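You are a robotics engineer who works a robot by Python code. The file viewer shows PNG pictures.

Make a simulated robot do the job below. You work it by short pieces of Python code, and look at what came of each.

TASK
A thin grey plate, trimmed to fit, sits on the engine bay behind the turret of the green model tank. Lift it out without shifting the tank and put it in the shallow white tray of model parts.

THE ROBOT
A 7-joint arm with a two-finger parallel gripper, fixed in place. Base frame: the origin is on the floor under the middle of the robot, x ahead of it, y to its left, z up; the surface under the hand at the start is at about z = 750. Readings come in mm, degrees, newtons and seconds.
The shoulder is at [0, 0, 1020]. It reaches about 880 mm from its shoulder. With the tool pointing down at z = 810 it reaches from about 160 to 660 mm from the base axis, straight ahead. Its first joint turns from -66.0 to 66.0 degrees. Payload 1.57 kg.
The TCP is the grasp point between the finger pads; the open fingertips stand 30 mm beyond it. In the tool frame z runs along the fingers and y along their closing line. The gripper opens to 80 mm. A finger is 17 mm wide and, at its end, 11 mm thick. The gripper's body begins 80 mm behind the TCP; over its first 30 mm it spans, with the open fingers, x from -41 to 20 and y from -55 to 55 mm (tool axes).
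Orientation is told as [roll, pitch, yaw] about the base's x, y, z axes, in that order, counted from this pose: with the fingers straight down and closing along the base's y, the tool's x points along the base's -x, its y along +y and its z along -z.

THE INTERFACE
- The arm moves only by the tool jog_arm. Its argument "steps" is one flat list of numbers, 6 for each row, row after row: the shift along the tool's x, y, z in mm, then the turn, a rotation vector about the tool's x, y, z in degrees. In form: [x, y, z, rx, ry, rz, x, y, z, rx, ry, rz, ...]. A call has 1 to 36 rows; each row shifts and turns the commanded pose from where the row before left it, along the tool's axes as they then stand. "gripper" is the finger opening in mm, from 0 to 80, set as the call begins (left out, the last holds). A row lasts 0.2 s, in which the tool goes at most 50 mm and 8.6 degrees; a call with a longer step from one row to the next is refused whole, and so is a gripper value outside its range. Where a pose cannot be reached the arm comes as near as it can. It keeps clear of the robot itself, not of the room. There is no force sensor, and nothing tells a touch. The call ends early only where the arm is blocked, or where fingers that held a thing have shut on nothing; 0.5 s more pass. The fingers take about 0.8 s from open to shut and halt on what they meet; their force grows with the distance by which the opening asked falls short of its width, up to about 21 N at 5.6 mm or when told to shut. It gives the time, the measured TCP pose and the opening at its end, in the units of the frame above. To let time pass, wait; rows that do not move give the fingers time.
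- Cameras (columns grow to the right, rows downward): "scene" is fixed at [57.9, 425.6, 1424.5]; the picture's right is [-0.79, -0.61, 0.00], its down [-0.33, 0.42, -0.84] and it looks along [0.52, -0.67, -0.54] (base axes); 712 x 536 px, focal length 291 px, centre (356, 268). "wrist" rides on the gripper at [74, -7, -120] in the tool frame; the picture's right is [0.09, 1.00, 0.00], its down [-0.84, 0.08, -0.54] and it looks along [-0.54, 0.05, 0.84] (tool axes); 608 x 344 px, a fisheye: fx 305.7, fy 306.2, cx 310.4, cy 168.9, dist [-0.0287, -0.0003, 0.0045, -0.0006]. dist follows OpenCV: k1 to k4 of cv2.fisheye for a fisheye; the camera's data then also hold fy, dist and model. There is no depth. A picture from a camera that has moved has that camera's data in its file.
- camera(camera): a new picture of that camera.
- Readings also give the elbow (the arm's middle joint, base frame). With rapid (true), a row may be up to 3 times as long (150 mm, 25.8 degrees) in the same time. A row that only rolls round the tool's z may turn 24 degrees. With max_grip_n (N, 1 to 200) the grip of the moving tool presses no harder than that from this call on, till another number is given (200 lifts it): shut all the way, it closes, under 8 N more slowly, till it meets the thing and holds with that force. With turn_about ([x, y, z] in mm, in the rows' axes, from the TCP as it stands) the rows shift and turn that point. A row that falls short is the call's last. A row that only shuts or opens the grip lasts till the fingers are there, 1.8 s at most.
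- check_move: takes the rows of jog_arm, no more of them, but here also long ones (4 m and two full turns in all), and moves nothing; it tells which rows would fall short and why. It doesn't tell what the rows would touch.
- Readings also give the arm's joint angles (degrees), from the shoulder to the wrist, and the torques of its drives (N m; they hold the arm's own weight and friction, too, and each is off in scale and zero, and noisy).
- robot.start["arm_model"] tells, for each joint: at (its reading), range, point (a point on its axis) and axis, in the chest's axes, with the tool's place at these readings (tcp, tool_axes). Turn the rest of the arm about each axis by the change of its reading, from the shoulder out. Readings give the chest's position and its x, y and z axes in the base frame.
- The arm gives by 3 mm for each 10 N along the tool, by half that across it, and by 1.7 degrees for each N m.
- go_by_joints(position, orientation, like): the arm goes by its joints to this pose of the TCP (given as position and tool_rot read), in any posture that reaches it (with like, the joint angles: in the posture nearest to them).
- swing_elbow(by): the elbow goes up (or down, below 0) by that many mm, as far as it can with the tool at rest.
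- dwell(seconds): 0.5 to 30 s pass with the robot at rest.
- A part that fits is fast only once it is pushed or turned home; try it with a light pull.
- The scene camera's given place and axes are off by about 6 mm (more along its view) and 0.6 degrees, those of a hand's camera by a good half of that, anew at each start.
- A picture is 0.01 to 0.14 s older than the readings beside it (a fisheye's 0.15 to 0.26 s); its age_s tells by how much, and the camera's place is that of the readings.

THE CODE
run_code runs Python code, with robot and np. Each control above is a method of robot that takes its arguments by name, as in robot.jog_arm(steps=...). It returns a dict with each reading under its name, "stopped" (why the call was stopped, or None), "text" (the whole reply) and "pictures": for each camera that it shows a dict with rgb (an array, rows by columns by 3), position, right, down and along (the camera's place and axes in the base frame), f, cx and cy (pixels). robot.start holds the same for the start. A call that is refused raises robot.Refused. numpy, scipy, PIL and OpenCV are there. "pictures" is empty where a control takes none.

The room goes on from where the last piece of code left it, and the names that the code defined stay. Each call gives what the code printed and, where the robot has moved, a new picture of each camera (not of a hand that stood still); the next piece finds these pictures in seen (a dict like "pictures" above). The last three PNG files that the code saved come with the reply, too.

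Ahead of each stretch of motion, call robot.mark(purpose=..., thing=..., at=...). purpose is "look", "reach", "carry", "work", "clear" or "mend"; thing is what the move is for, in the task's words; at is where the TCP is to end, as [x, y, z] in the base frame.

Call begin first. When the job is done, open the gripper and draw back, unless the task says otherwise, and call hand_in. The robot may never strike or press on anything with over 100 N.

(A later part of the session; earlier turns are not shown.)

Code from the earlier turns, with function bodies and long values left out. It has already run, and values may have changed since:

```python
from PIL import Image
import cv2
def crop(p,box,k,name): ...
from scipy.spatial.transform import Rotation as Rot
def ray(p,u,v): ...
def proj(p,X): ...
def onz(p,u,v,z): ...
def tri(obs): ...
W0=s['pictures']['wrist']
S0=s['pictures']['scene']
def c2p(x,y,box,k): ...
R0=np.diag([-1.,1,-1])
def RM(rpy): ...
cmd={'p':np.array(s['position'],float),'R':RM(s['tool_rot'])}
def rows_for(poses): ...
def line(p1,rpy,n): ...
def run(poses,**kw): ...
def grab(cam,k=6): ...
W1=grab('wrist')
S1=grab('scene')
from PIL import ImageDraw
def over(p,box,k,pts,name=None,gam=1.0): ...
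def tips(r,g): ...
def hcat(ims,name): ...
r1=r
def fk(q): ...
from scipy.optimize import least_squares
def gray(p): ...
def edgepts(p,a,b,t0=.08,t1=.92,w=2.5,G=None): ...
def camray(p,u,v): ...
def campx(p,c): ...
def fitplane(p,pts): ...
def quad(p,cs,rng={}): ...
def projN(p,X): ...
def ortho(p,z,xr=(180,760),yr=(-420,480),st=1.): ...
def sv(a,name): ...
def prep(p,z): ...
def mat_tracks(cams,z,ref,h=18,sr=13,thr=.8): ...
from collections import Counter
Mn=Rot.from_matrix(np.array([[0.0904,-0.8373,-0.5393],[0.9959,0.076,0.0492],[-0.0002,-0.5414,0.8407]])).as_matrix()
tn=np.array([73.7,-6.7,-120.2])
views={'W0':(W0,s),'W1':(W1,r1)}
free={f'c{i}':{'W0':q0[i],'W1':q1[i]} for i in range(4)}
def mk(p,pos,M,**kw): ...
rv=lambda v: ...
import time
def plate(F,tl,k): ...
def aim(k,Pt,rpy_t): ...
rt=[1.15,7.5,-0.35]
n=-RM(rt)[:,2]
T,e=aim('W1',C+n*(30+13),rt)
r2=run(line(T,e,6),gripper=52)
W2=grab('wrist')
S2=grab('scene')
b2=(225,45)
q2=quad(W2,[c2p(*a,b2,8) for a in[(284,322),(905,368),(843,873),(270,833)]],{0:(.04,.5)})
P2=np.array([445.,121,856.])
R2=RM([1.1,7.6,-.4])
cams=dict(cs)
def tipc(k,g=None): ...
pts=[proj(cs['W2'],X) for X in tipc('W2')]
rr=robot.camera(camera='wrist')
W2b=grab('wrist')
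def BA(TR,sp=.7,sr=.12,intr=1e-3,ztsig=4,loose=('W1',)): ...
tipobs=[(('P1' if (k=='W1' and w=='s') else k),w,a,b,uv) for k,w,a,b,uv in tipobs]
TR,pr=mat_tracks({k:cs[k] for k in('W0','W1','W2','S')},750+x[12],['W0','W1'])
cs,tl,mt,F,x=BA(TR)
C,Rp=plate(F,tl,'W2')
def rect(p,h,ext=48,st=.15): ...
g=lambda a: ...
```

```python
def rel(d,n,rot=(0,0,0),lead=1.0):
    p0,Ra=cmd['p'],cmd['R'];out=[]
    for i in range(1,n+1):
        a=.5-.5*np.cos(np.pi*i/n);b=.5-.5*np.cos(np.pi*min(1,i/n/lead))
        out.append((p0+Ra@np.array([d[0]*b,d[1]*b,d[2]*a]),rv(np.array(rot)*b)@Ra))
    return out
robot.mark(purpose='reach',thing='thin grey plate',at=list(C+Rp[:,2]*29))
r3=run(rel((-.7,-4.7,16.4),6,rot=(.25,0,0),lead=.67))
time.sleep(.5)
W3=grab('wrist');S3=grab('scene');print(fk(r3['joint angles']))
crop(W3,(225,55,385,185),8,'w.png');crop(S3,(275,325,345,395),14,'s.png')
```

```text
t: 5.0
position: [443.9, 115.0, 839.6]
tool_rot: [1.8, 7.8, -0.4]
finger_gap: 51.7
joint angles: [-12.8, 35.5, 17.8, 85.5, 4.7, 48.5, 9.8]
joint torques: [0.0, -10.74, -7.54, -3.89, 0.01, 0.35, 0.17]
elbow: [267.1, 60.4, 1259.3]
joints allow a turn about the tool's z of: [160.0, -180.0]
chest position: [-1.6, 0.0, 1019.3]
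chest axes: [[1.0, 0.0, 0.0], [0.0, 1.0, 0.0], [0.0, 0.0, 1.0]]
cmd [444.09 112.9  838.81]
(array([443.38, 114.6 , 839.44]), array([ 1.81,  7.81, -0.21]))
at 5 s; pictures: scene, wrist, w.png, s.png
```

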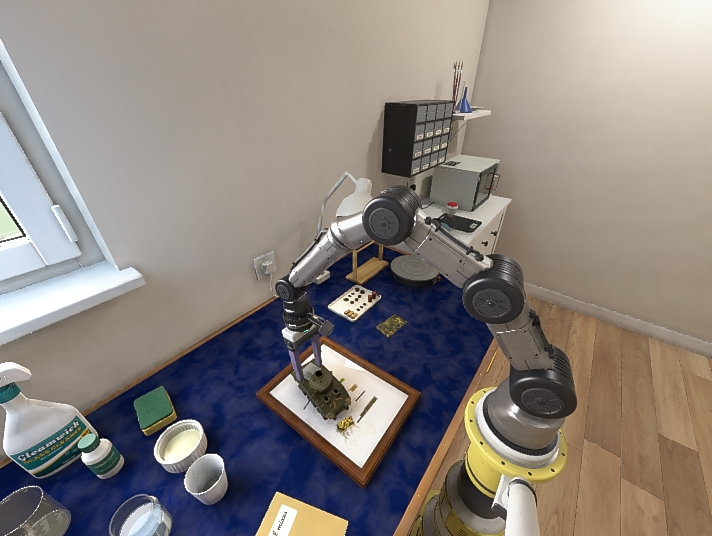

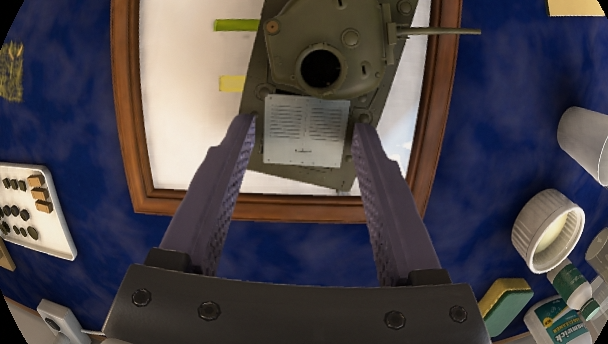

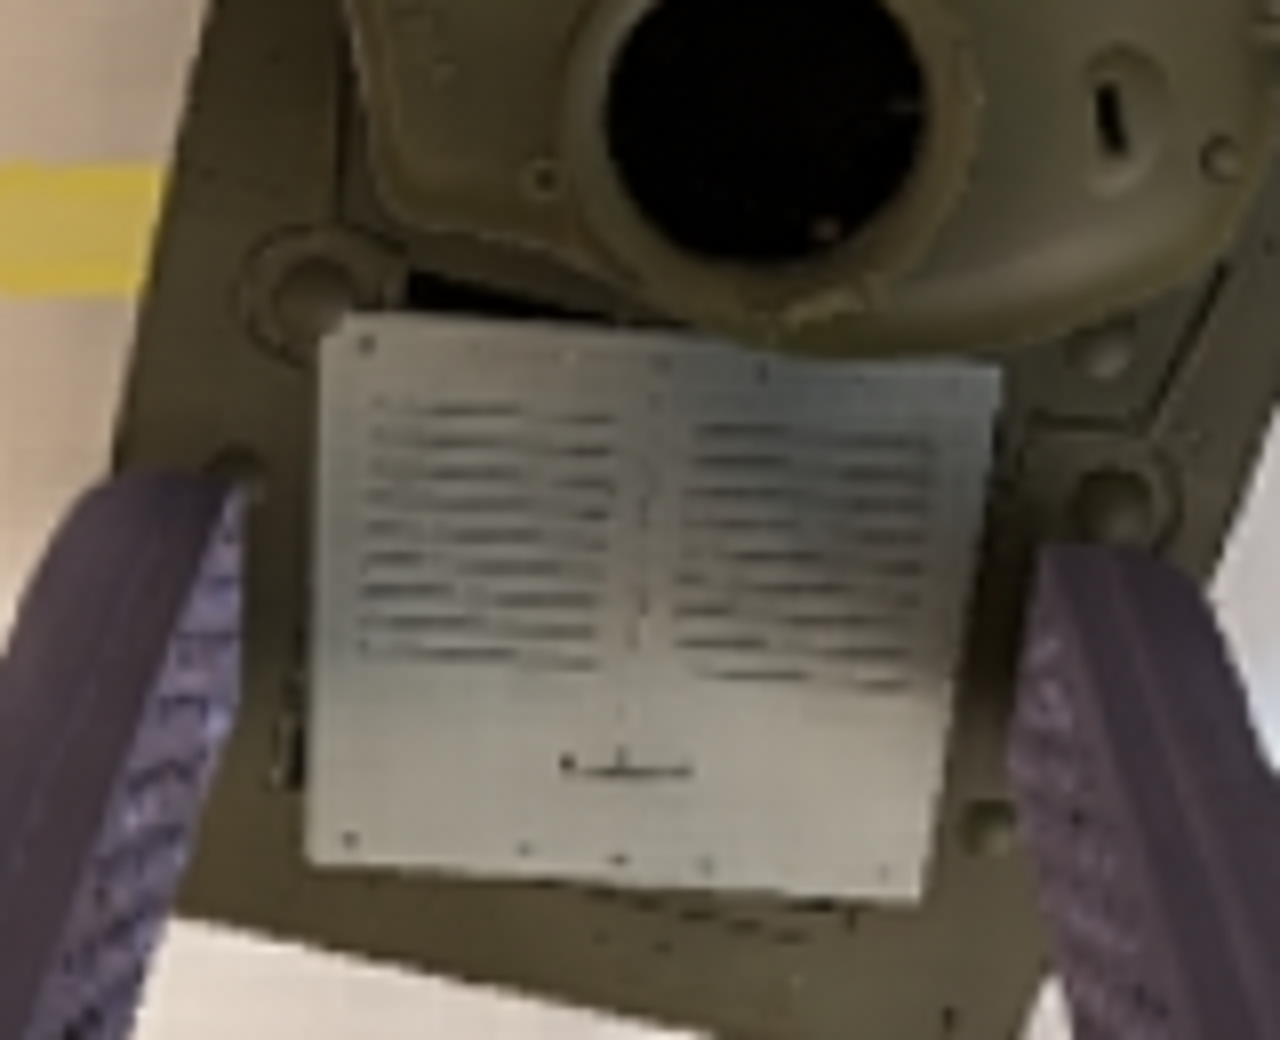

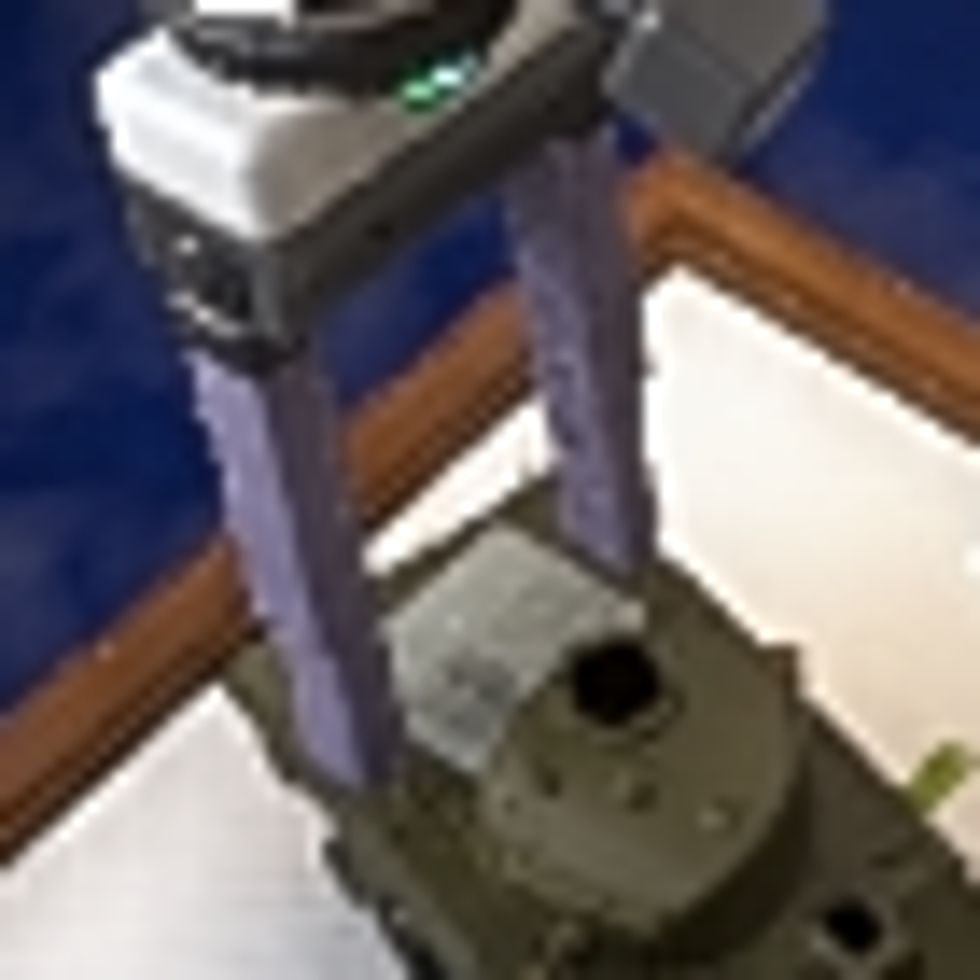

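```python
b3=(225,55)
q3=quad(W3,[c2p(*a,b3,8) for a in[(322,312),(1001,368),(920,903),(305,861)]],{0:(.06,.5)})
print(q3)
for i in range(4): free[f'c{i}']['W3']=q3[i]
for nm,a in[('bay',(410,270))]: free[nm]['W3']=c2p(*a,b3,8)
views['W3']=(W3,r3)
tipobs+=[('W3','s',-1,1,c2p(622,574,(275,325),14)),('W3','s',-1,-1,c2p(562,535,(275,325),14))]
pf,ef=fk(r3['joint angles'])
cams={k:cs[k] for k in('W0','W1','W2','S')};cams['W3']=mk(W3,pf+RM(ef)@mt[0],RM(ef)@mt[1])
TR,pr=mat_tracks(cams,749.5,['W0','W2']);print(Counter(k for t in TR for k in t))
cs,tl,mt,F,x=BA(TR);C,Rp=plate(F,tl,'W3')
print('moved',tl['W2'][1].T@(tl['W3'][0]-tl['W2'][0]))
print([(Rp.T@(X-C)).round(2).tolist() for X in tipc('W3')[::4]])
sv(g(np.hstack([rect(cs['W2'],0),rect(cs['W3'],0)])),'a.png')
```

```text
edge rms [np.float64(0.15), np.float64(0.23), np.float64(0.26), np.float64(0.14)]
[[265.02  93.05]
 [350.09 100.04]
 [339.55 167.44]
 [262.77 162.21]]
Counter({'S': 225, 'W0': 221, 'W1': 199, 'W2': 172, 'W3': 160})
mount [ 3.3   0.37  1.86 -0.17  0.11 -0.03] scene [ 3.62  0.55 -7.89  0.17  0.15 -0.29] zt -0.5354328170669587 gap,hw [ 2.01 -0.28] intr [ 0. -0. -0.  0.]
W0 [-0.04  0.45  0.23 -0.   -0.02  0.03] tcp [427.69  40.04 973.39]
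W1 [-0.41 -4.62  3.72 -0.28 -0.24  0.02] tcp [456.34 114.01 903.21]
W2 [ 0.34 -0.22  0.28 -0.06 -0.03  0.01] tcp [445.39 119.93 855.82]
P1 [-0.29  0.12 -0.28  0.01  0.   -0.  ] tcp [456.45 118.75 899.2 ]
W3 [ 0.12 -0.31 -0.25  0.04  0.03 -0.06] tcp [443.76 114.95 839.48]
rms {'W0': 0.09, 'W1': 0.09, 'W2': 0.14, 'W3': 0.11, 'S': 0.09} free 0.47 tips [[0.8, -0.0], [0.1, -0.2], [-0.1, 0.2], [-0.2, -0.0], [-0.2, 0.3], [-0.4, 0.4], [0.1, -0.5], [0.3, 0.3], [-0.2, 0.8], [-0.3, 0.4], [-0.2, -0.2], [-0.0, -0.3], [0.2, -0.1], [-0.4, -0.1], [0.0, 0.1], [-0.0, -0.3], [0.0, -0.3], [0.1, -0.2], [0.4, 0.0], [0.3, 0.2]] cost 102.7
plate [439.72 116.27 810.28] size 41.29 44.26 rpy [ 1.14  6.9  -0.42] in tool [ 0.05  0.34 29.51] tool rpy [ 1.87  7.79 -0.2 ]
{'c0': [-20.7, -22.1, 0.3], 'c1': [-20.6, 22.1, -0.3], 'c2': [20.3, 22.2, 0.3], 'c3': [21.0, -22.2, -0.3], 'b1': [-8.2, -27.4, -0.2], 'b2': [3.6, -29.8, -0.8], 'b3': [-10.7, 31.3, -1.8], 'b4': [2.8, 28.9, -2.8], 'b5': [14.6, 26.7, -2.4], 'bay': [-23.4, -16.7, -0.4], 'cup': [-40.0, 3.6, 17.6]}
moved [-0.65 -5.32 16.3 ]
[[8.53, -27.16, -0.96], [-8.27, -27.22, -0.69], [8.36, 26.54, -0.3], [-8.44, 26.49, -0.04]]
at 5 s; pictures: a.png
```

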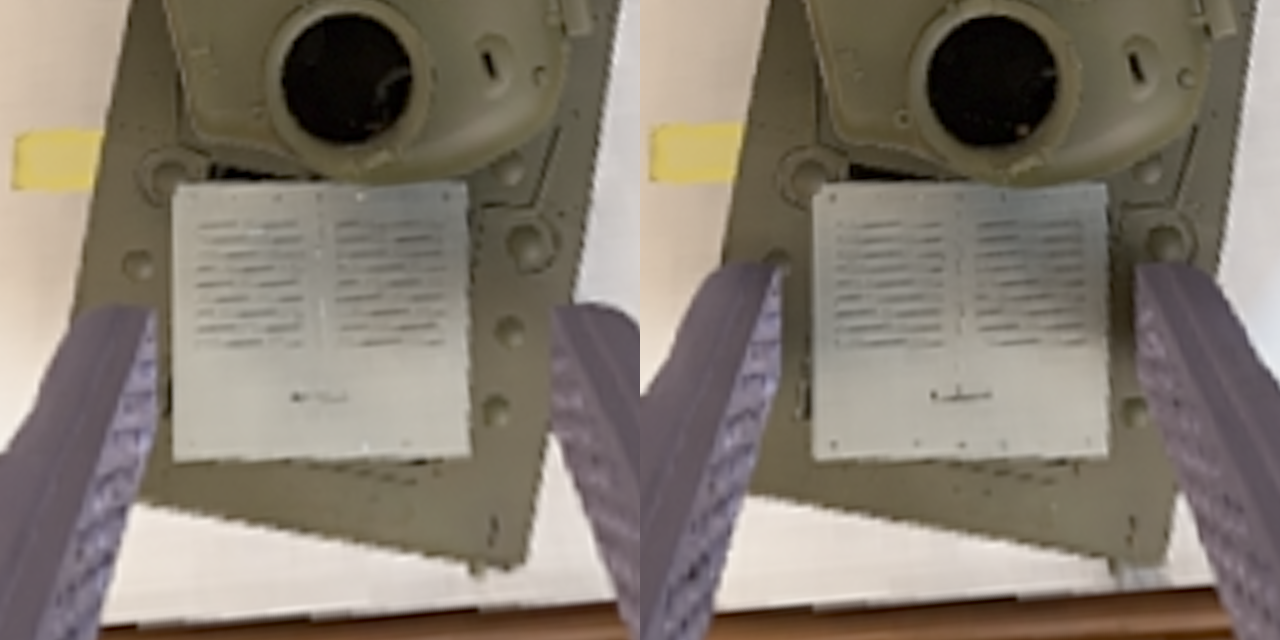

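```python
robot.mark(purpose='reach',thing='thin grey plate',at=list(C+Rp[:,2]*28.5))
r4=run(rel((0,0.2,1.0),2))
time.sleep(.5)
W4=grab('wrist');print(fk(r4['joint angles']))
def locate(W,P,R,ref='W3',it=2):
    # tool pose from the mat's texture
    for _ in range(it):
        c=mk(W,P+R@mt[0],R@mt[1]);T,_=mat_tracks({ref:cs[ref],'N':c},749.5,[ref],sr=6)
        X=np.array([onz(cs[ref],*t[ref],749.5) for t in T]);uv=np.array([t['N'] for t in T])
        def f(d):
            Rn=rv(d[3:])@R;return (projN(mk(W,P+d[:3]+Rn@mt[0],Rn@mt[1]),X)-uv).ravel()
        o=least_squares(f,np.zeros(6),loss='soft_l1',f_scale=.2);P=P+o.x[:3];R=rv(o.x[3:])@R
    print('n',len(T),'rms',np.std(o.fun).round(2),'tcp',P,Rot.from_matrix(R@R0).as_euler('xyz',degrees=True))
    return P,R,mk(W,P+R@mt[0],R@mt[1])
P4,R4,c4=locate(W4,*tl['W3'])
print('moved',tl['W3'][1].T@(P4+30*R4[:,2]-tl['W3'][0]-30*tl['W3'][1][:,2]),'plate in tool',R4.T@(C-P4))
q4=quad(W4,q3,{0:(.06,.5)});print(q4-q3, [proj(c4,F[f'c{i}'])-proj(cs['W3'],F[f'c{i}']) for i in range(4)])
crop(W4,(225,55,385,185),8,'w.png')
```

```text
t: 5.5
position: [443.8, 115.2, 839.4]
tool_rot: [1.4, 7.7, -0.3]
finger_gap: 52.3
joint angles: [-12.9, 35.5, 17.8, 85.5, 4.4, 48.4, 10.1]
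joint torques: [-1.18, -10.95, -6.89, -3.31, 0.19, 0.15, 0.13]
elbow: [268.3, 61.9, 1259.8]
joints allow a turn about the tool's z of: [160.0, -180.0]
chest position: [-1.6, 0.0, 1019.3]
chest axes: [[1.0, 0.0, 0.0], [0.0, 1.0, 0.0], [0.0, 0.0, 1.0]]
cmd [443.95 113.12 837.82]
(array([443.7 , 114.59, 839.35]), array([ 1.59,  7.67, -0.21]))
n 164 rms 0.06 tcp [443.79 114.98 839.37] [ 1.73  7.79 -0.23]
moved [-0.04 -0.04  0.1 ] plate in tool [ 0.09  0.38 29.4 ]
edge rms [np.float64(0.14), np.float64(0.23), np.float64(0.26), np.float64(0.14)]
[[-0.1   0.03]
 [-0.14  0.01]
 [ 0.18  0.06]
 [ 0.24  0.05]] [array([ 0.05, -0.03]), array([0.12, 0.02]), array([0.12, 0.08]), array([0.07, 0.  ])]
at 6 s; pictures: scene, wrist, w.png
```

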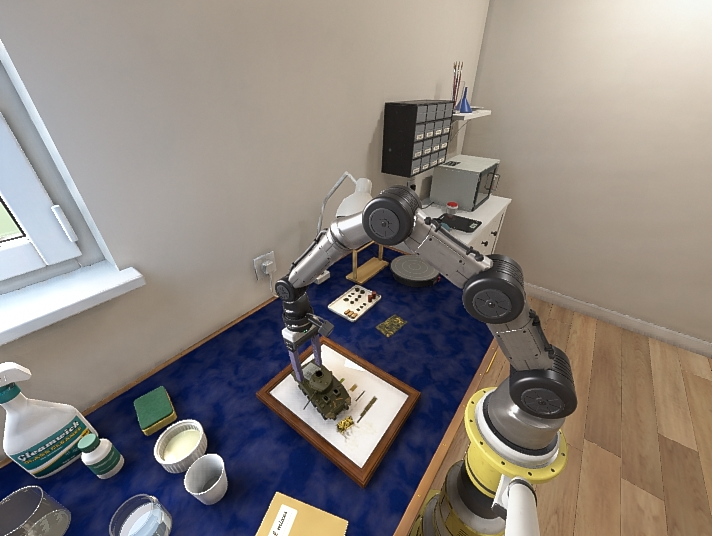

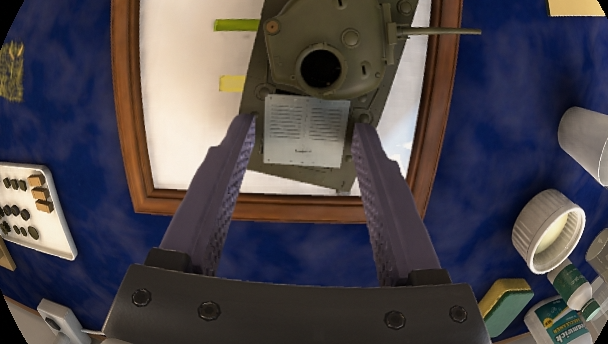

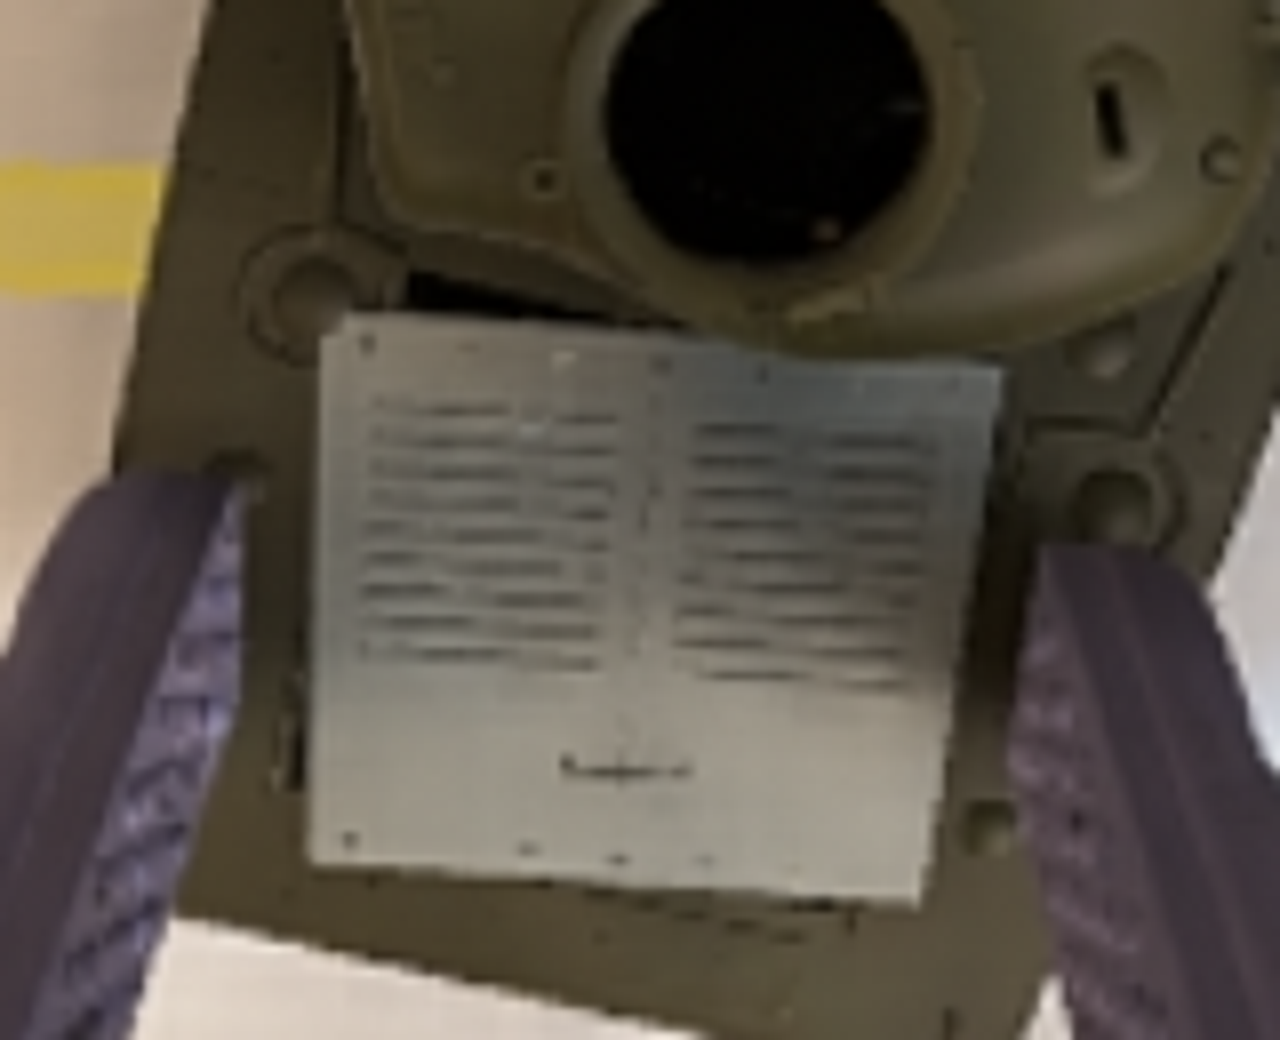

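```python
robot.mark(purpose='reach',thing='thin grey plate',at=list(C+Rp[:,2]*29.5))
r5=run(rel((0,-0.2,-1.3),1))
time.sleep(.35)
W5=grab('wrist');print(fk(r5['joint angles']))
P5,R5,c5=locate(W5,P4,R4)
print('moved',R4.T@(P5+30*R5[:,2]-P4-30*R4[:,2]),'plate in tool',R5.T@(C-P5))
q5=quad(W5,q3,{0:(.06,.5)});print(q5-q3-np.array([proj(c5,F[f'c{i}'])-proj(cs['W3'],F[f'c{i}']) for i in range(4)]))
```

```text
t: 5.9
position: [443.8, 115.2, 839.4]
tool_rot: [1.4, 7.7, -0.3]
finger_gap: 52.1
joint angles: [-12.9, 35.5, 17.8, 85.5, 4.4, 48.5, 10.2]
joint torques: [0.26, -11.02, -7.82, -4.05, 0.17, 0.38, -0.01]
elbow: [268.3, 61.9, 1259.8]
joints allow a turn about the tool's z of: [160.0, -180.0]
chest position: [-1.6, 0.0, 1019.3]
chest axes: [[1.0, 0.0, 0.0], [0.0, 1.0, 0.0], [0.0, 0.0, 1.0]]
cmd [444.13 112.89 839.11]
(array([443.32, 114.52, 839.4 ]), array([ 1.56,  7.77, -0.31]))
n 164 rms 0.05 tcp [443.7  115.23 839.25] [ 1.56  7.69 -0.24]
moved [0.03 0.16 0.14] plate in tool [ 0.06  0.23 29.26]
edge rms [np.float64(0.14), np.float64(0.24), np.float64(0.26), np.float64(0.12)]
[[-0.03 -0.02]
 [-0.12 -0.08]
 [-0.03 -0.1 ]
 [-0.41 -0.03]]
at 6 s; pictures: scene, wrist
```

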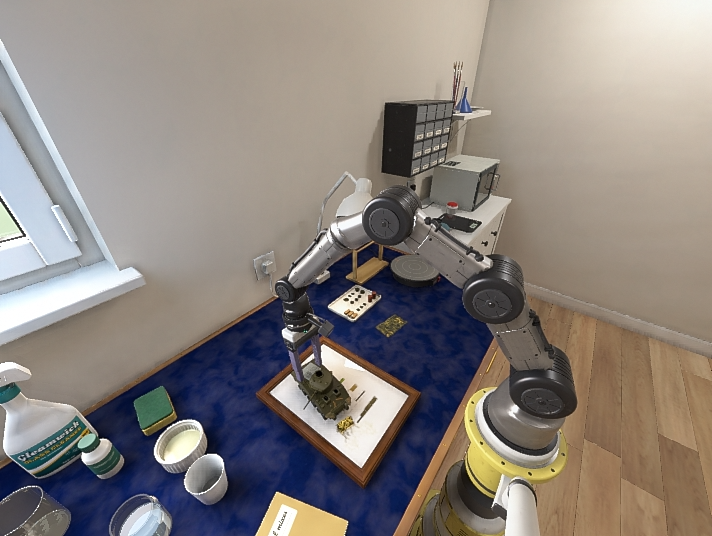

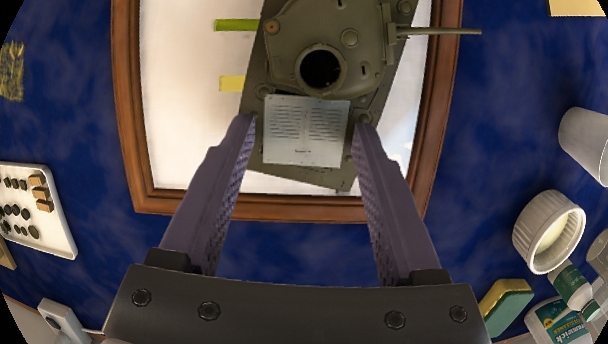

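```python
print([W['age_s'] for W in (W1,W2,W3,W4,W5)],[q['t'] for q in (r1,r2,r3,r4,r5)])
r6=robot.dwell(seconds=.5);print(r6['text'])
W6=grab('wrist');S6=grab('scene');print(fk(r6['joint angles']))
P6,R6,c6=locate(W6,P5,R5)
print('moved',R5.T@(P6+30*R6[:,2]-P5-30*R5[:,2]),'plate in tool',R6.T@(C-P6))
for P,R in (tl['W3'],(P4,R4),(P5,R5),(P6,R6)):
    print([(Rp.T@(P+R@np.array([0,sg*27,30])-C)).round(2).tolist() for sg in(-1,1)])
```

```text
[0.253, 0.25, 0.237, 0.238, 0.239] [1.9, 3.6, 5.0, 5.5, 5.9]
t: 6.4
position: [443.9, 115.1, 839.5]
tool_rot: [1.5, 7.8, -0.3]
finger_gap: 52.1
joint angles: [-12.9, 35.5, 17.8, 85.5, 4.5, 48.5, 10.0]
joint torques: [0.04, -11.65, -7.38, -3.35, 0.18, 0.22, 0.06]
elbow: [268.3, 61.9, 1259.8]
chest position: [-1.6, 0.0, 1019.3]
chest axes: [[1.0, 0.0, 0.0], [0.0, 1.0, 0.0], [0.0, 0.0, 1.0]]
(array([443.27, 114.81, 839.41]), array([ 1.66,  7.78, -0.17]))
n 164 rms 0.06 tcp [443.76 115.08 839.29] [ 1.62  7.77 -0.22]
moved [-0.02 -0.11 -0.06] plate in tool [ 0.08  0.34 29.32]
[[0.13, -27.34, -0.83], [-0.04, 26.66, -0.17]]
[[0.16, -27.38, -0.87], [0.01, 26.62, -0.34]]
[[0.13, -27.22, -0.93], [-0.02, 26.78, -0.56]]
[[0.15, -27.33, -0.9], [-0.01, 26.67, -0.47]]
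at 6 s; pictures: scene, wrist
```

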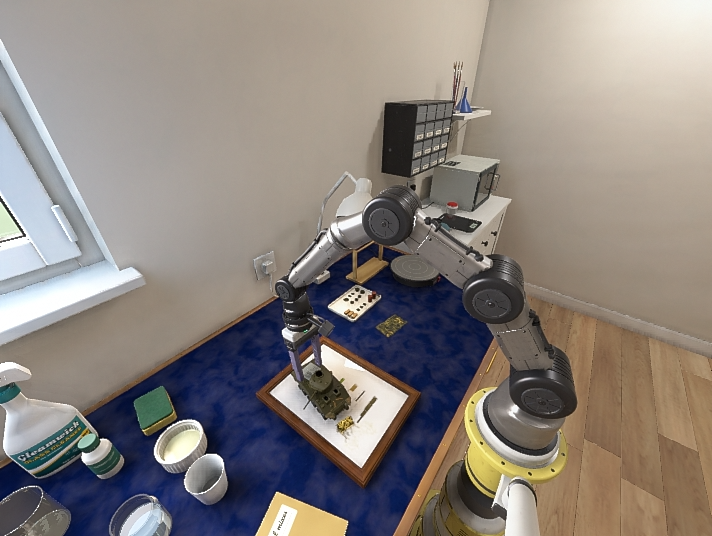

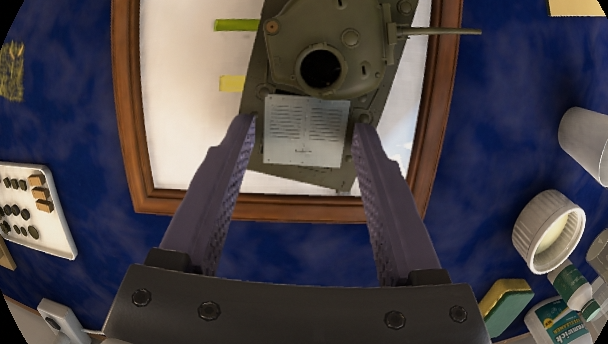

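```python
robot.mark(purpose='reach',thing='thin grey plate',at=list(C+Rp[:,2]*29.5))
ps=rel((0,0.25,-0.9),1,rot=(-.12,0,0))
r7=run(ps+ps[-1:]*2)
time.sleep(.35)
W7=grab('wrist');print(fk(r7['joint angles']))
P7,R7,c7=locate(W7,P6,R6)
print('plate in tool',R7.T@(C-P7))
for P,R in ((P6,R6),(P7,R7)):
    print([(Rp.T@(P+R@np.array([0,sg*27,30])-C)).round(2).tolist() for sg in(-1,1)])
```

```text
t: 7.1
position: [443.4, 115.5, 839.6]
tool_rot: [1.4, 7.8, -0.3]
finger_gap: 51.8
joint angles: [-12.9, 35.5, 17.8, 85.5, 4.5, 48.5, 10.1]
joint torques: [0.28, -12.41, -8.11, -3.72, 0.02, 0.36, 0.06]
elbow: [268.3, 61.9, 1259.8]
joints allow a turn about the tool's z of: [160.0, -180.0]
chest position: [-1.6, 0.0, 1019.3]
chest axes: [[1.0, 0.0, 0.0], [0.0, 1.0, 0.0], [0.0, 0.0, 1.0]]
cmd [444.26 113.11 840.  ]
(array([443.27, 114.81, 839.41]), array([ 1.64,  7.79, -0.28]))
n 164 rms 0.07 tcp [443.15 115.77 839.34] [ 1.54  7.79 -0.2 ]
plate in tool [-0.55 -0.3  29.26]
[[0.15, -27.33, -0.9], [-0.01, 26.67, -0.47]]
[[-0.47, -26.7, -0.9], [-0.65, 27.3, -0.55]]
at 7 s; pictures: scene, wrist
```

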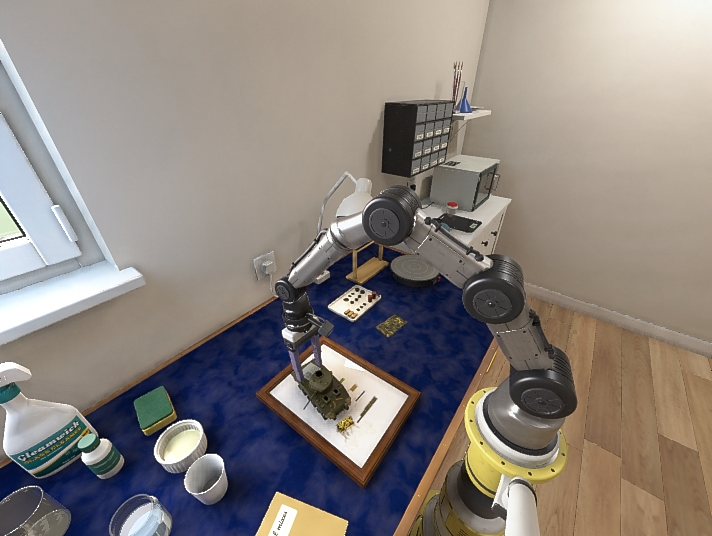

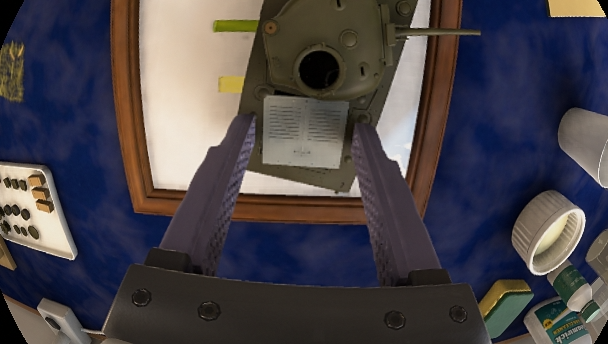

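```python
robot.mark(purpose='reach',thing='thin grey plate',at=list(P7))
r8=run([(cmd['p'],cmd['R'])]*2,gripper=0,max_grip_n=5)
time.sleep(.35)
W8=grab('wrist')
P8,R8,c8=locate(W8,P7,R7)
print('plate in tool',R8.T@(C-P8))
crop(W8,(225,55,385,185),8,'w.png')
sv(g(np.hstack([rect(cs['W3'],0),rect(c8,0)])),'a.png')
```

```text
t: 8.3
position: [443.6, 115.2, 839.6]
tool_rot: [1.4, 7.8, -0.3]
finger_gap: 43.3
joint angles: [-12.9, 35.5, 17.8, 85.5, 4.5, 48.6, 10.1]
joint torques: [0.09, -12.64, -8.26, -3.85, 0.0, 0.43, 0.08]
elbow: [268.3, 61.9, 1259.8]
joints allow a turn about the tool's z of: [160.0, -180.0]
chest position: [-1.6, 0.0, 1019.3]
chest axes: [[1.0, 0.0, 0.0], [0.0, 1.0, 0.0], [0.0, 0.0, 1.0]]
cmd [444.26 113.11 840.  ]
n 162 rms 0.06 tcp [443.47 115.26 839.48] [ 1.62  7.81 -0.26]
plate in tool [-0.26  0.16 29.46]
at 8 s; pictures: scene, wrist, w.png, a.png
```

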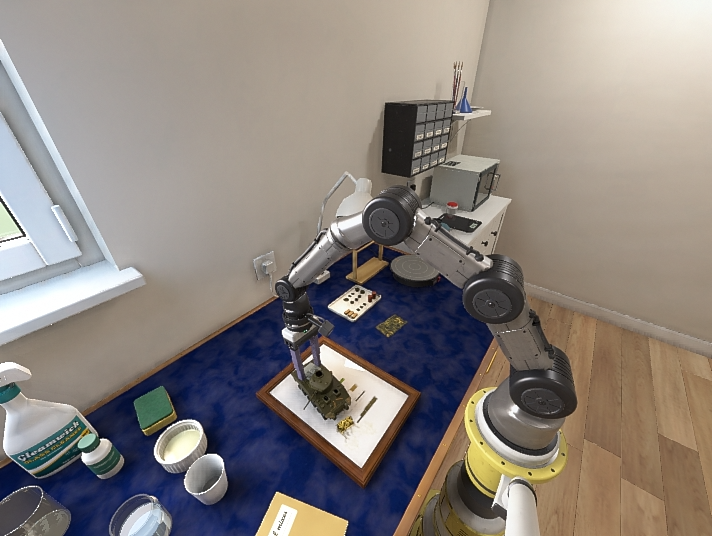

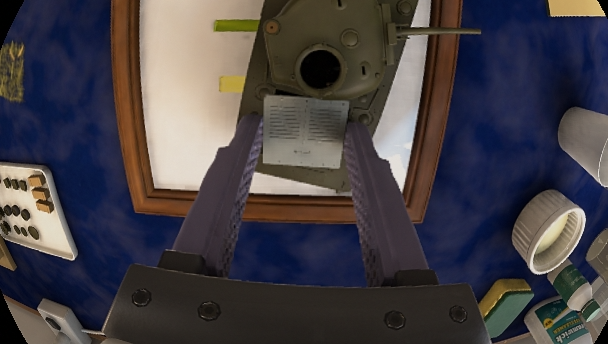

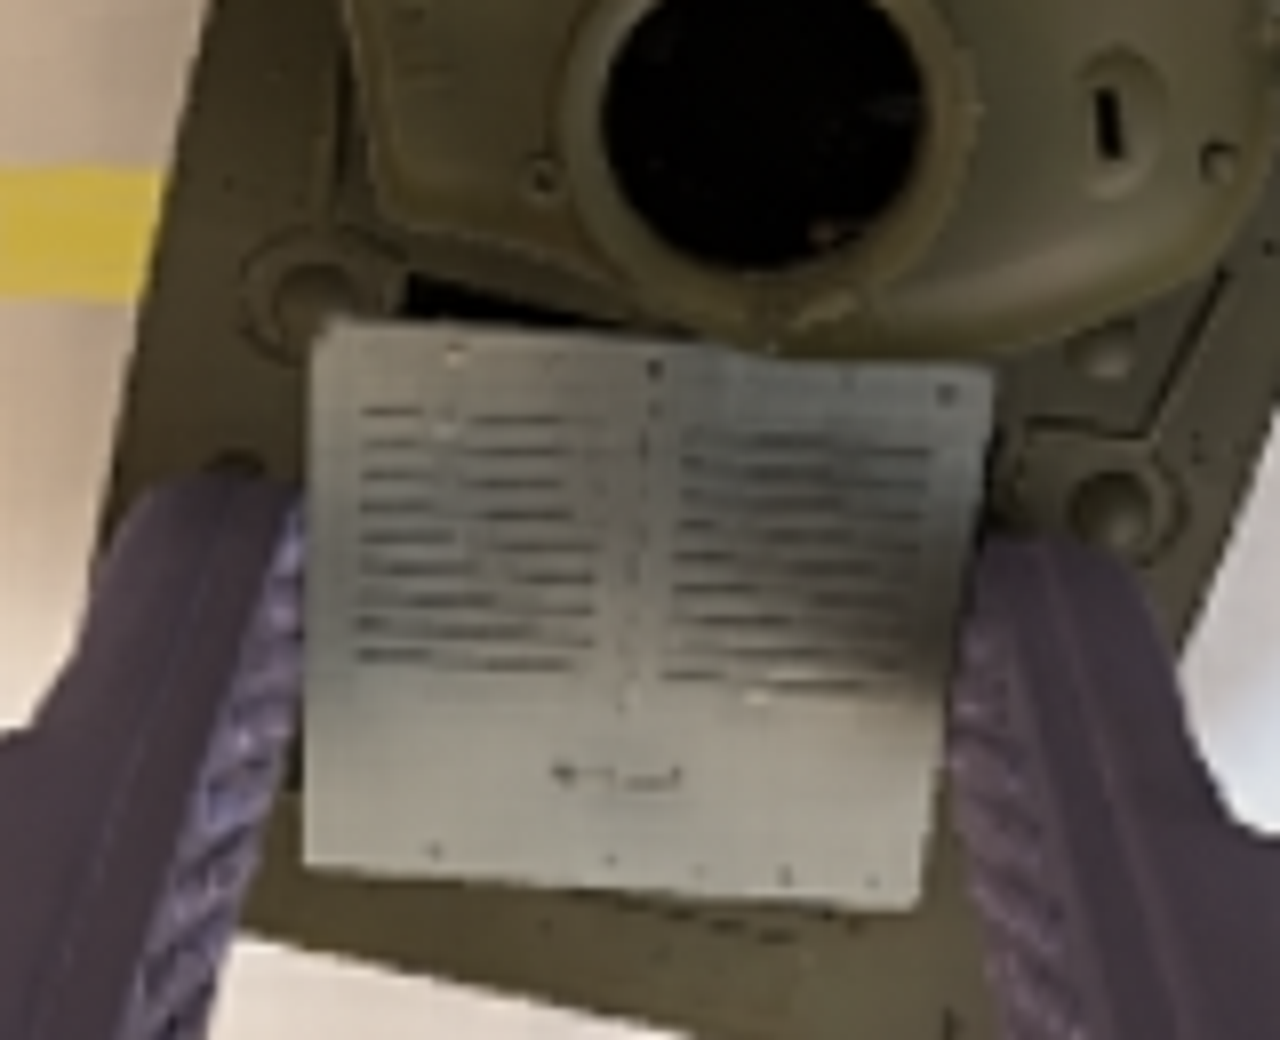

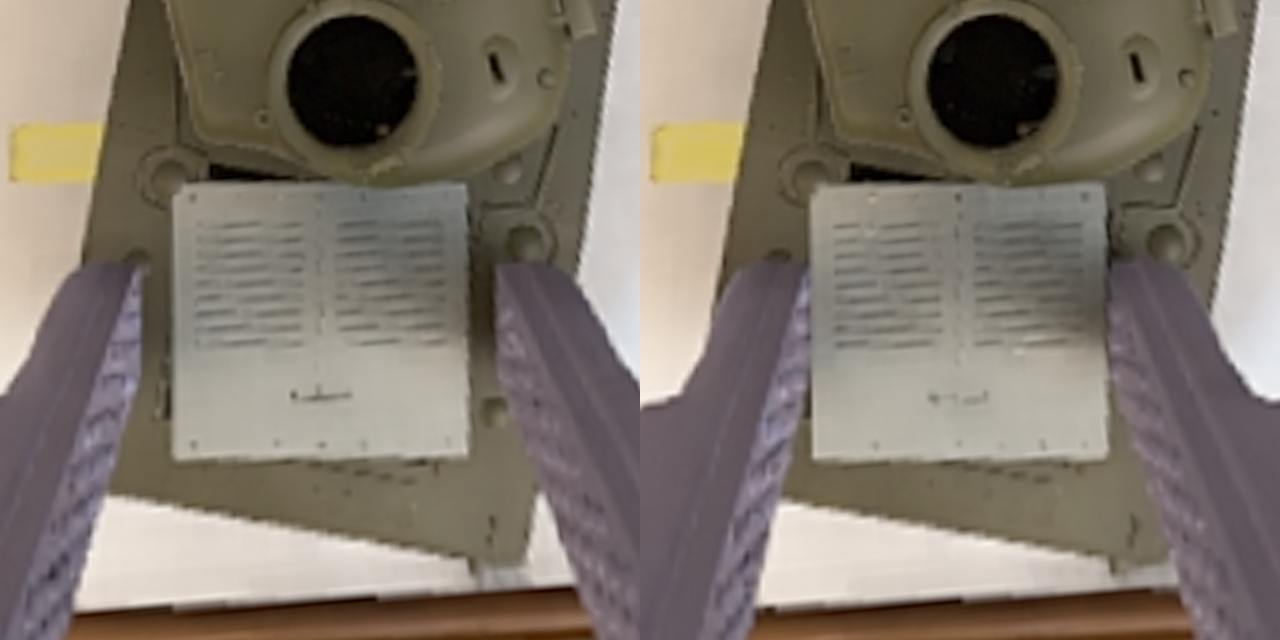

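```python
def grid(p,z,xr=(490,645),yr=(-330,-120),st=.3):
    im=Image.fromarray(np.clip(ortho(p,z,xr,yr,st),0,255).astype(np.uint8));d=ImageDraw.Draw(im)
    for xx in range(int(np.ceil(xr[0]/20)*20),xr[1],20):
        d.line([0,(xx-xr[0])/st,im.width,(xx-xr[0])/st],fill=(255,80,80));d.text((2,(xx-xr[0])/st),str(xx),fill=(0,255,0))
    for yy in range(int(np.ceil(yr[0]/20)*20),yr[1],20):
        d.line([(yy-yr[0])/st,0,(yy-yr[0])/st,im.height],fill=(255,80,80));d.text(((yy-yr[0])/st+2,2),str(yy),fill=(0,255,0))
    return np.array(im)
for z,nm in((752,'a.png'),(762,'b.png')):
    sv(np.vstack([np.hstack([grid(cs['W0'],z),grid(cs['W1'],z)]),np.hstack([grid(cs['W3'],z),grid(cs['S'],z)])]),nm)
for nm,a,b in[('hatch',(549,552),(549,716)),('small',(463,557),(461,718)),('wheel',(518,443),(501,558)),('crate corner',(648,395),(627,500))]:
    print(nm,*tri([(cs['W0'],*c2p(*a,(50,90),7)),(cs['W1'],*c2p(*b,(0,115),9))]))
```

```text
hatch [ 596.56 -216.96  755.86] [array([-0. ,  0.1]), array([ 0. , -0.1])]
small [ 601.5  -243.89  754.14] [array([-0. ,  0.1]), array([ 0. , -0.1])]
wheel [ 569.2  -217.98  756.18] [array([-0. ,  0.1]), array([ 0. , -0.1])]
crate corner [ 553.82 -178.95  759.89] [array([-0.1,  0.4]), array([ 0.1, -0.4])]
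at 8 s; pictures: a.png, b.png
```

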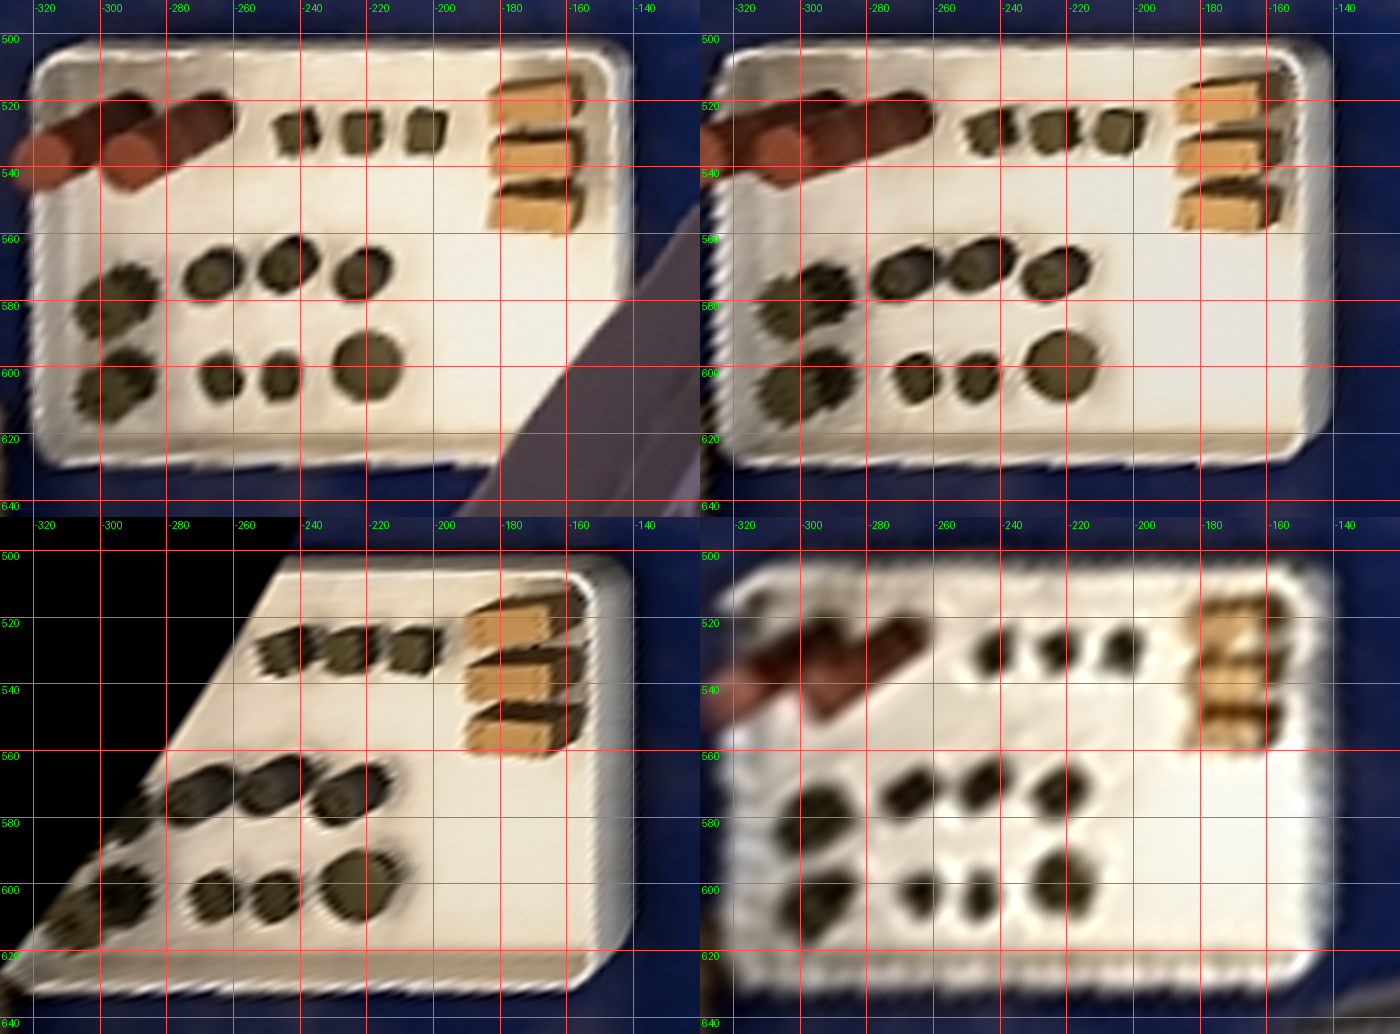

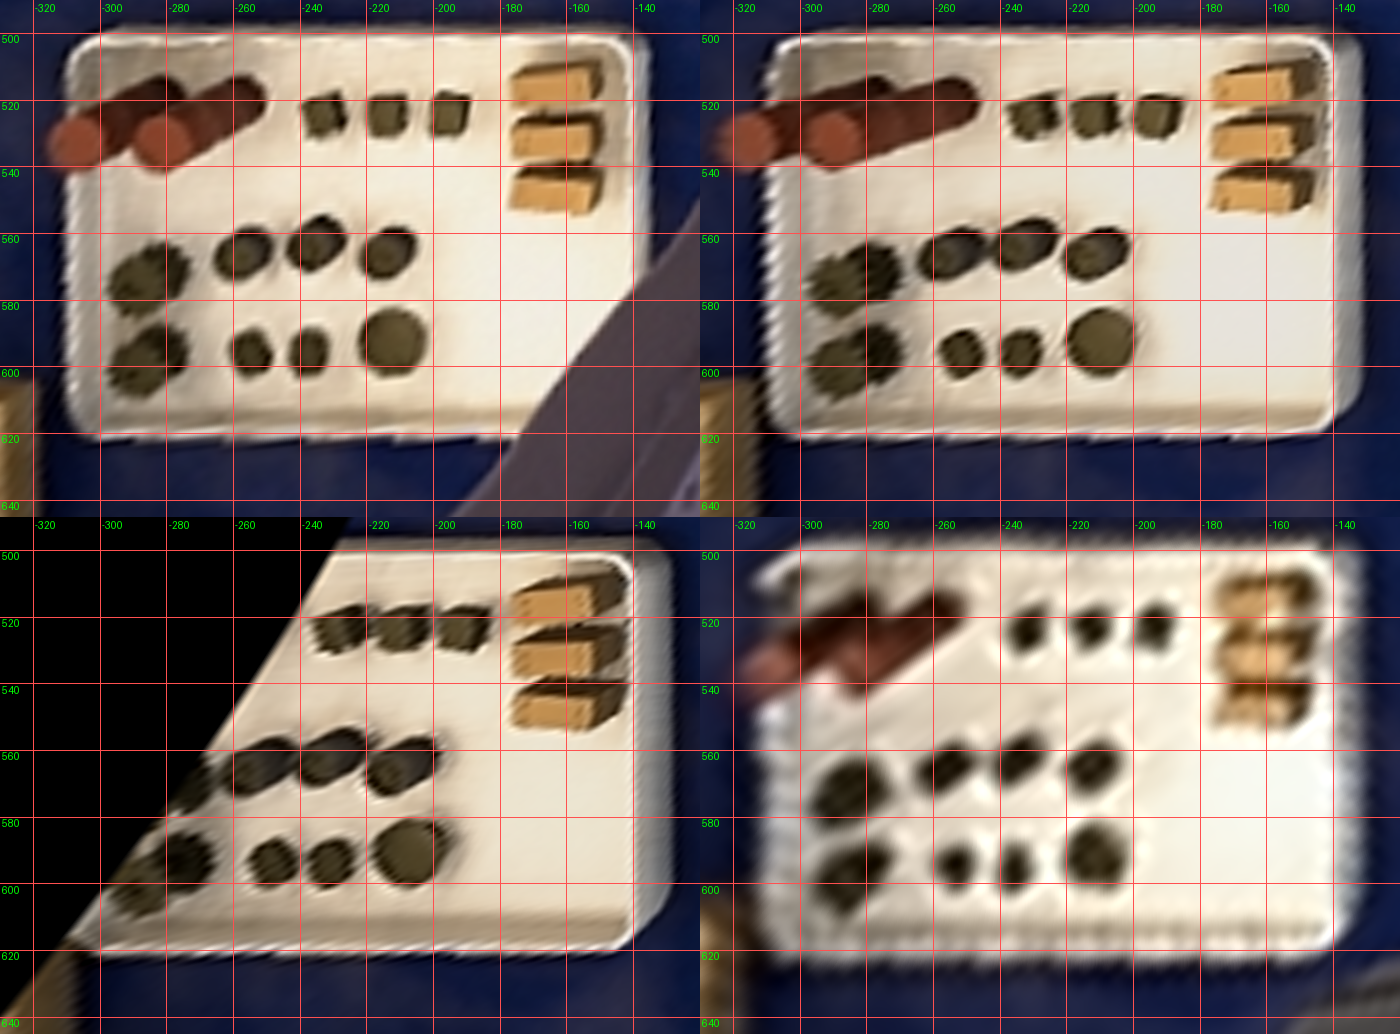

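```python
def outline(hx,y0,y1,n=14):
    t=np.linspace(0,1,n);xs=-hx+2*hx*t;ys=y0+(y1-y0)*t
    return np.r_[np.c_[xs,0*t+y0],np.c_[xs,0*t+y1],np.c_[0*t-hx,ys],np.c_[0*t+hx,ys]]
PL=outline(20.6,-22.1,22.1,30);FI=np.r_[outline(8.5,22,35.5),outline(8.5,-35.5,-22)]
OB=dict(xw=619.5,yw=-142.5,circ=[(598,-219,10),(569,-219,7.5)],box=(541,554.5,-178,-154))
def clr(Q):
    rr=7;a=Q[:,0]-(OB['xw']-rr);b=Q[:,1]-(OB['yw']-rr)
    d=[rr-(np.hypot(np.clip(a,0,None),np.clip(b,0,None))+np.minimum(np.maximum(a,b),0))]
    for cx,cy,r_ in OB['circ']: d.append(np.hypot(Q[:,0]-cx,Q[:,1]-cy)-r_)
    x0,x1,y0,y1=OB['box'];a=np.maximum(x0-Q[:,0],Q[:,0]-x1);b=np.maximum(y0-Q[:,1],Q[:,1]-y1)
    d.append(np.hypot(np.clip(a,0,None),np.clip(b,0,None))+np.minimum(np.maximum(a,b),0))
    return np.min(d)
def best(yaw):
    R=rv([0,0,yaw])[:2,:2];A=PL@R.T;B=FI@R.T;bb=(-99,)
    for xx in np.arange(574,598,.5):
        for yy in np.arange(-190,-168,.5):
            a,b=clr(A+[xx,yy]),clr(B+[xx,yy])
            if min(a,b)>bb[0]:bb=(min(a,b),xx,yy,a,b)
    return np.array(bb)
for yaw in range(-90,91,10): print(yaw,best(yaw))
```

```text
-90 [   0.92  578.   -187.5     0.92    1.  ]
-80 [   1.56  581.5  -186.5     1.66    1.56]
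-70 [   0.23  583.   -184.      0.59    0.23]
-60 [   0.22  584.   -185.      0.22    0.51]
-50 [   2.08  582.   -184.5     2.15    2.08]
-40 [   1.84  585.   -177.      2.13    1.84]
-30 [   1.04  588.   -179.      1.04    1.15]
-20 [   1.17  591.   -180.      1.58    1.17]
-10 [  -0.34  586.5  -179.      5.3    -0.34]
0 [  -0.5  581.5 -177.5    6.4   -0.5]
10 [  -0.94  578.   -178.     -0.62   -0.94]
20 [  -0.98  580.5  -178.     -0.92   -0.98]
30 [  -0.99  582.5  -176.5    -0.89   -0.99]
40 [   1.34  587.5  -176.5     2.01    1.34]
50 [  -0.16  587.   -182.      0.13   -0.16]
60 [  -2.49  587.   -182.5    -2.09   -2.49]
70 [  -2.77  586.   -185.     -2.71   -2.77]
80 [  -2.41  574.   -190.     -2.41   -1.99]
90 [   0.92  578.   -187.5     0.92    1.  ]
at 8 s; pictures: none, as the robot has not moved
```

```python
for yaw in range(-50,-35,2): print(yaw,best(yaw))
hcat([over(S6,(295,160,405,330),6,[]),over(S0,(295,160,405,330),6,[])],'a.png')
hcat([over(W0,(0,130,130,344),5,[],gam=.7),over(W1,(0,130,130,344),5,[],gam=.7)],'b.png')
over(S1,(295,160,405,300),8,[],'c.png')
```

```text
-50 [   2.08  582.   -184.5     2.15    2.08]
-48 [   1.91  585.5  -180.5     2.13    1.91]
-46 [   2.01  586.   -179.      2.01    2.06]
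-44 [   2.13  586.5  -177.5     2.13    2.23]
-42 [   2.43  586.5  -177.      2.51    2.43]
-40 [   1.84  585.   -177.      2.13    1.84]
-38 [   1.64  588.   -177.5     1.66    1.64]
-36 [   1.34  588.5  -178.      1.34    1.63]
at 8 s; pictures: a.png, b.png, c.png
```

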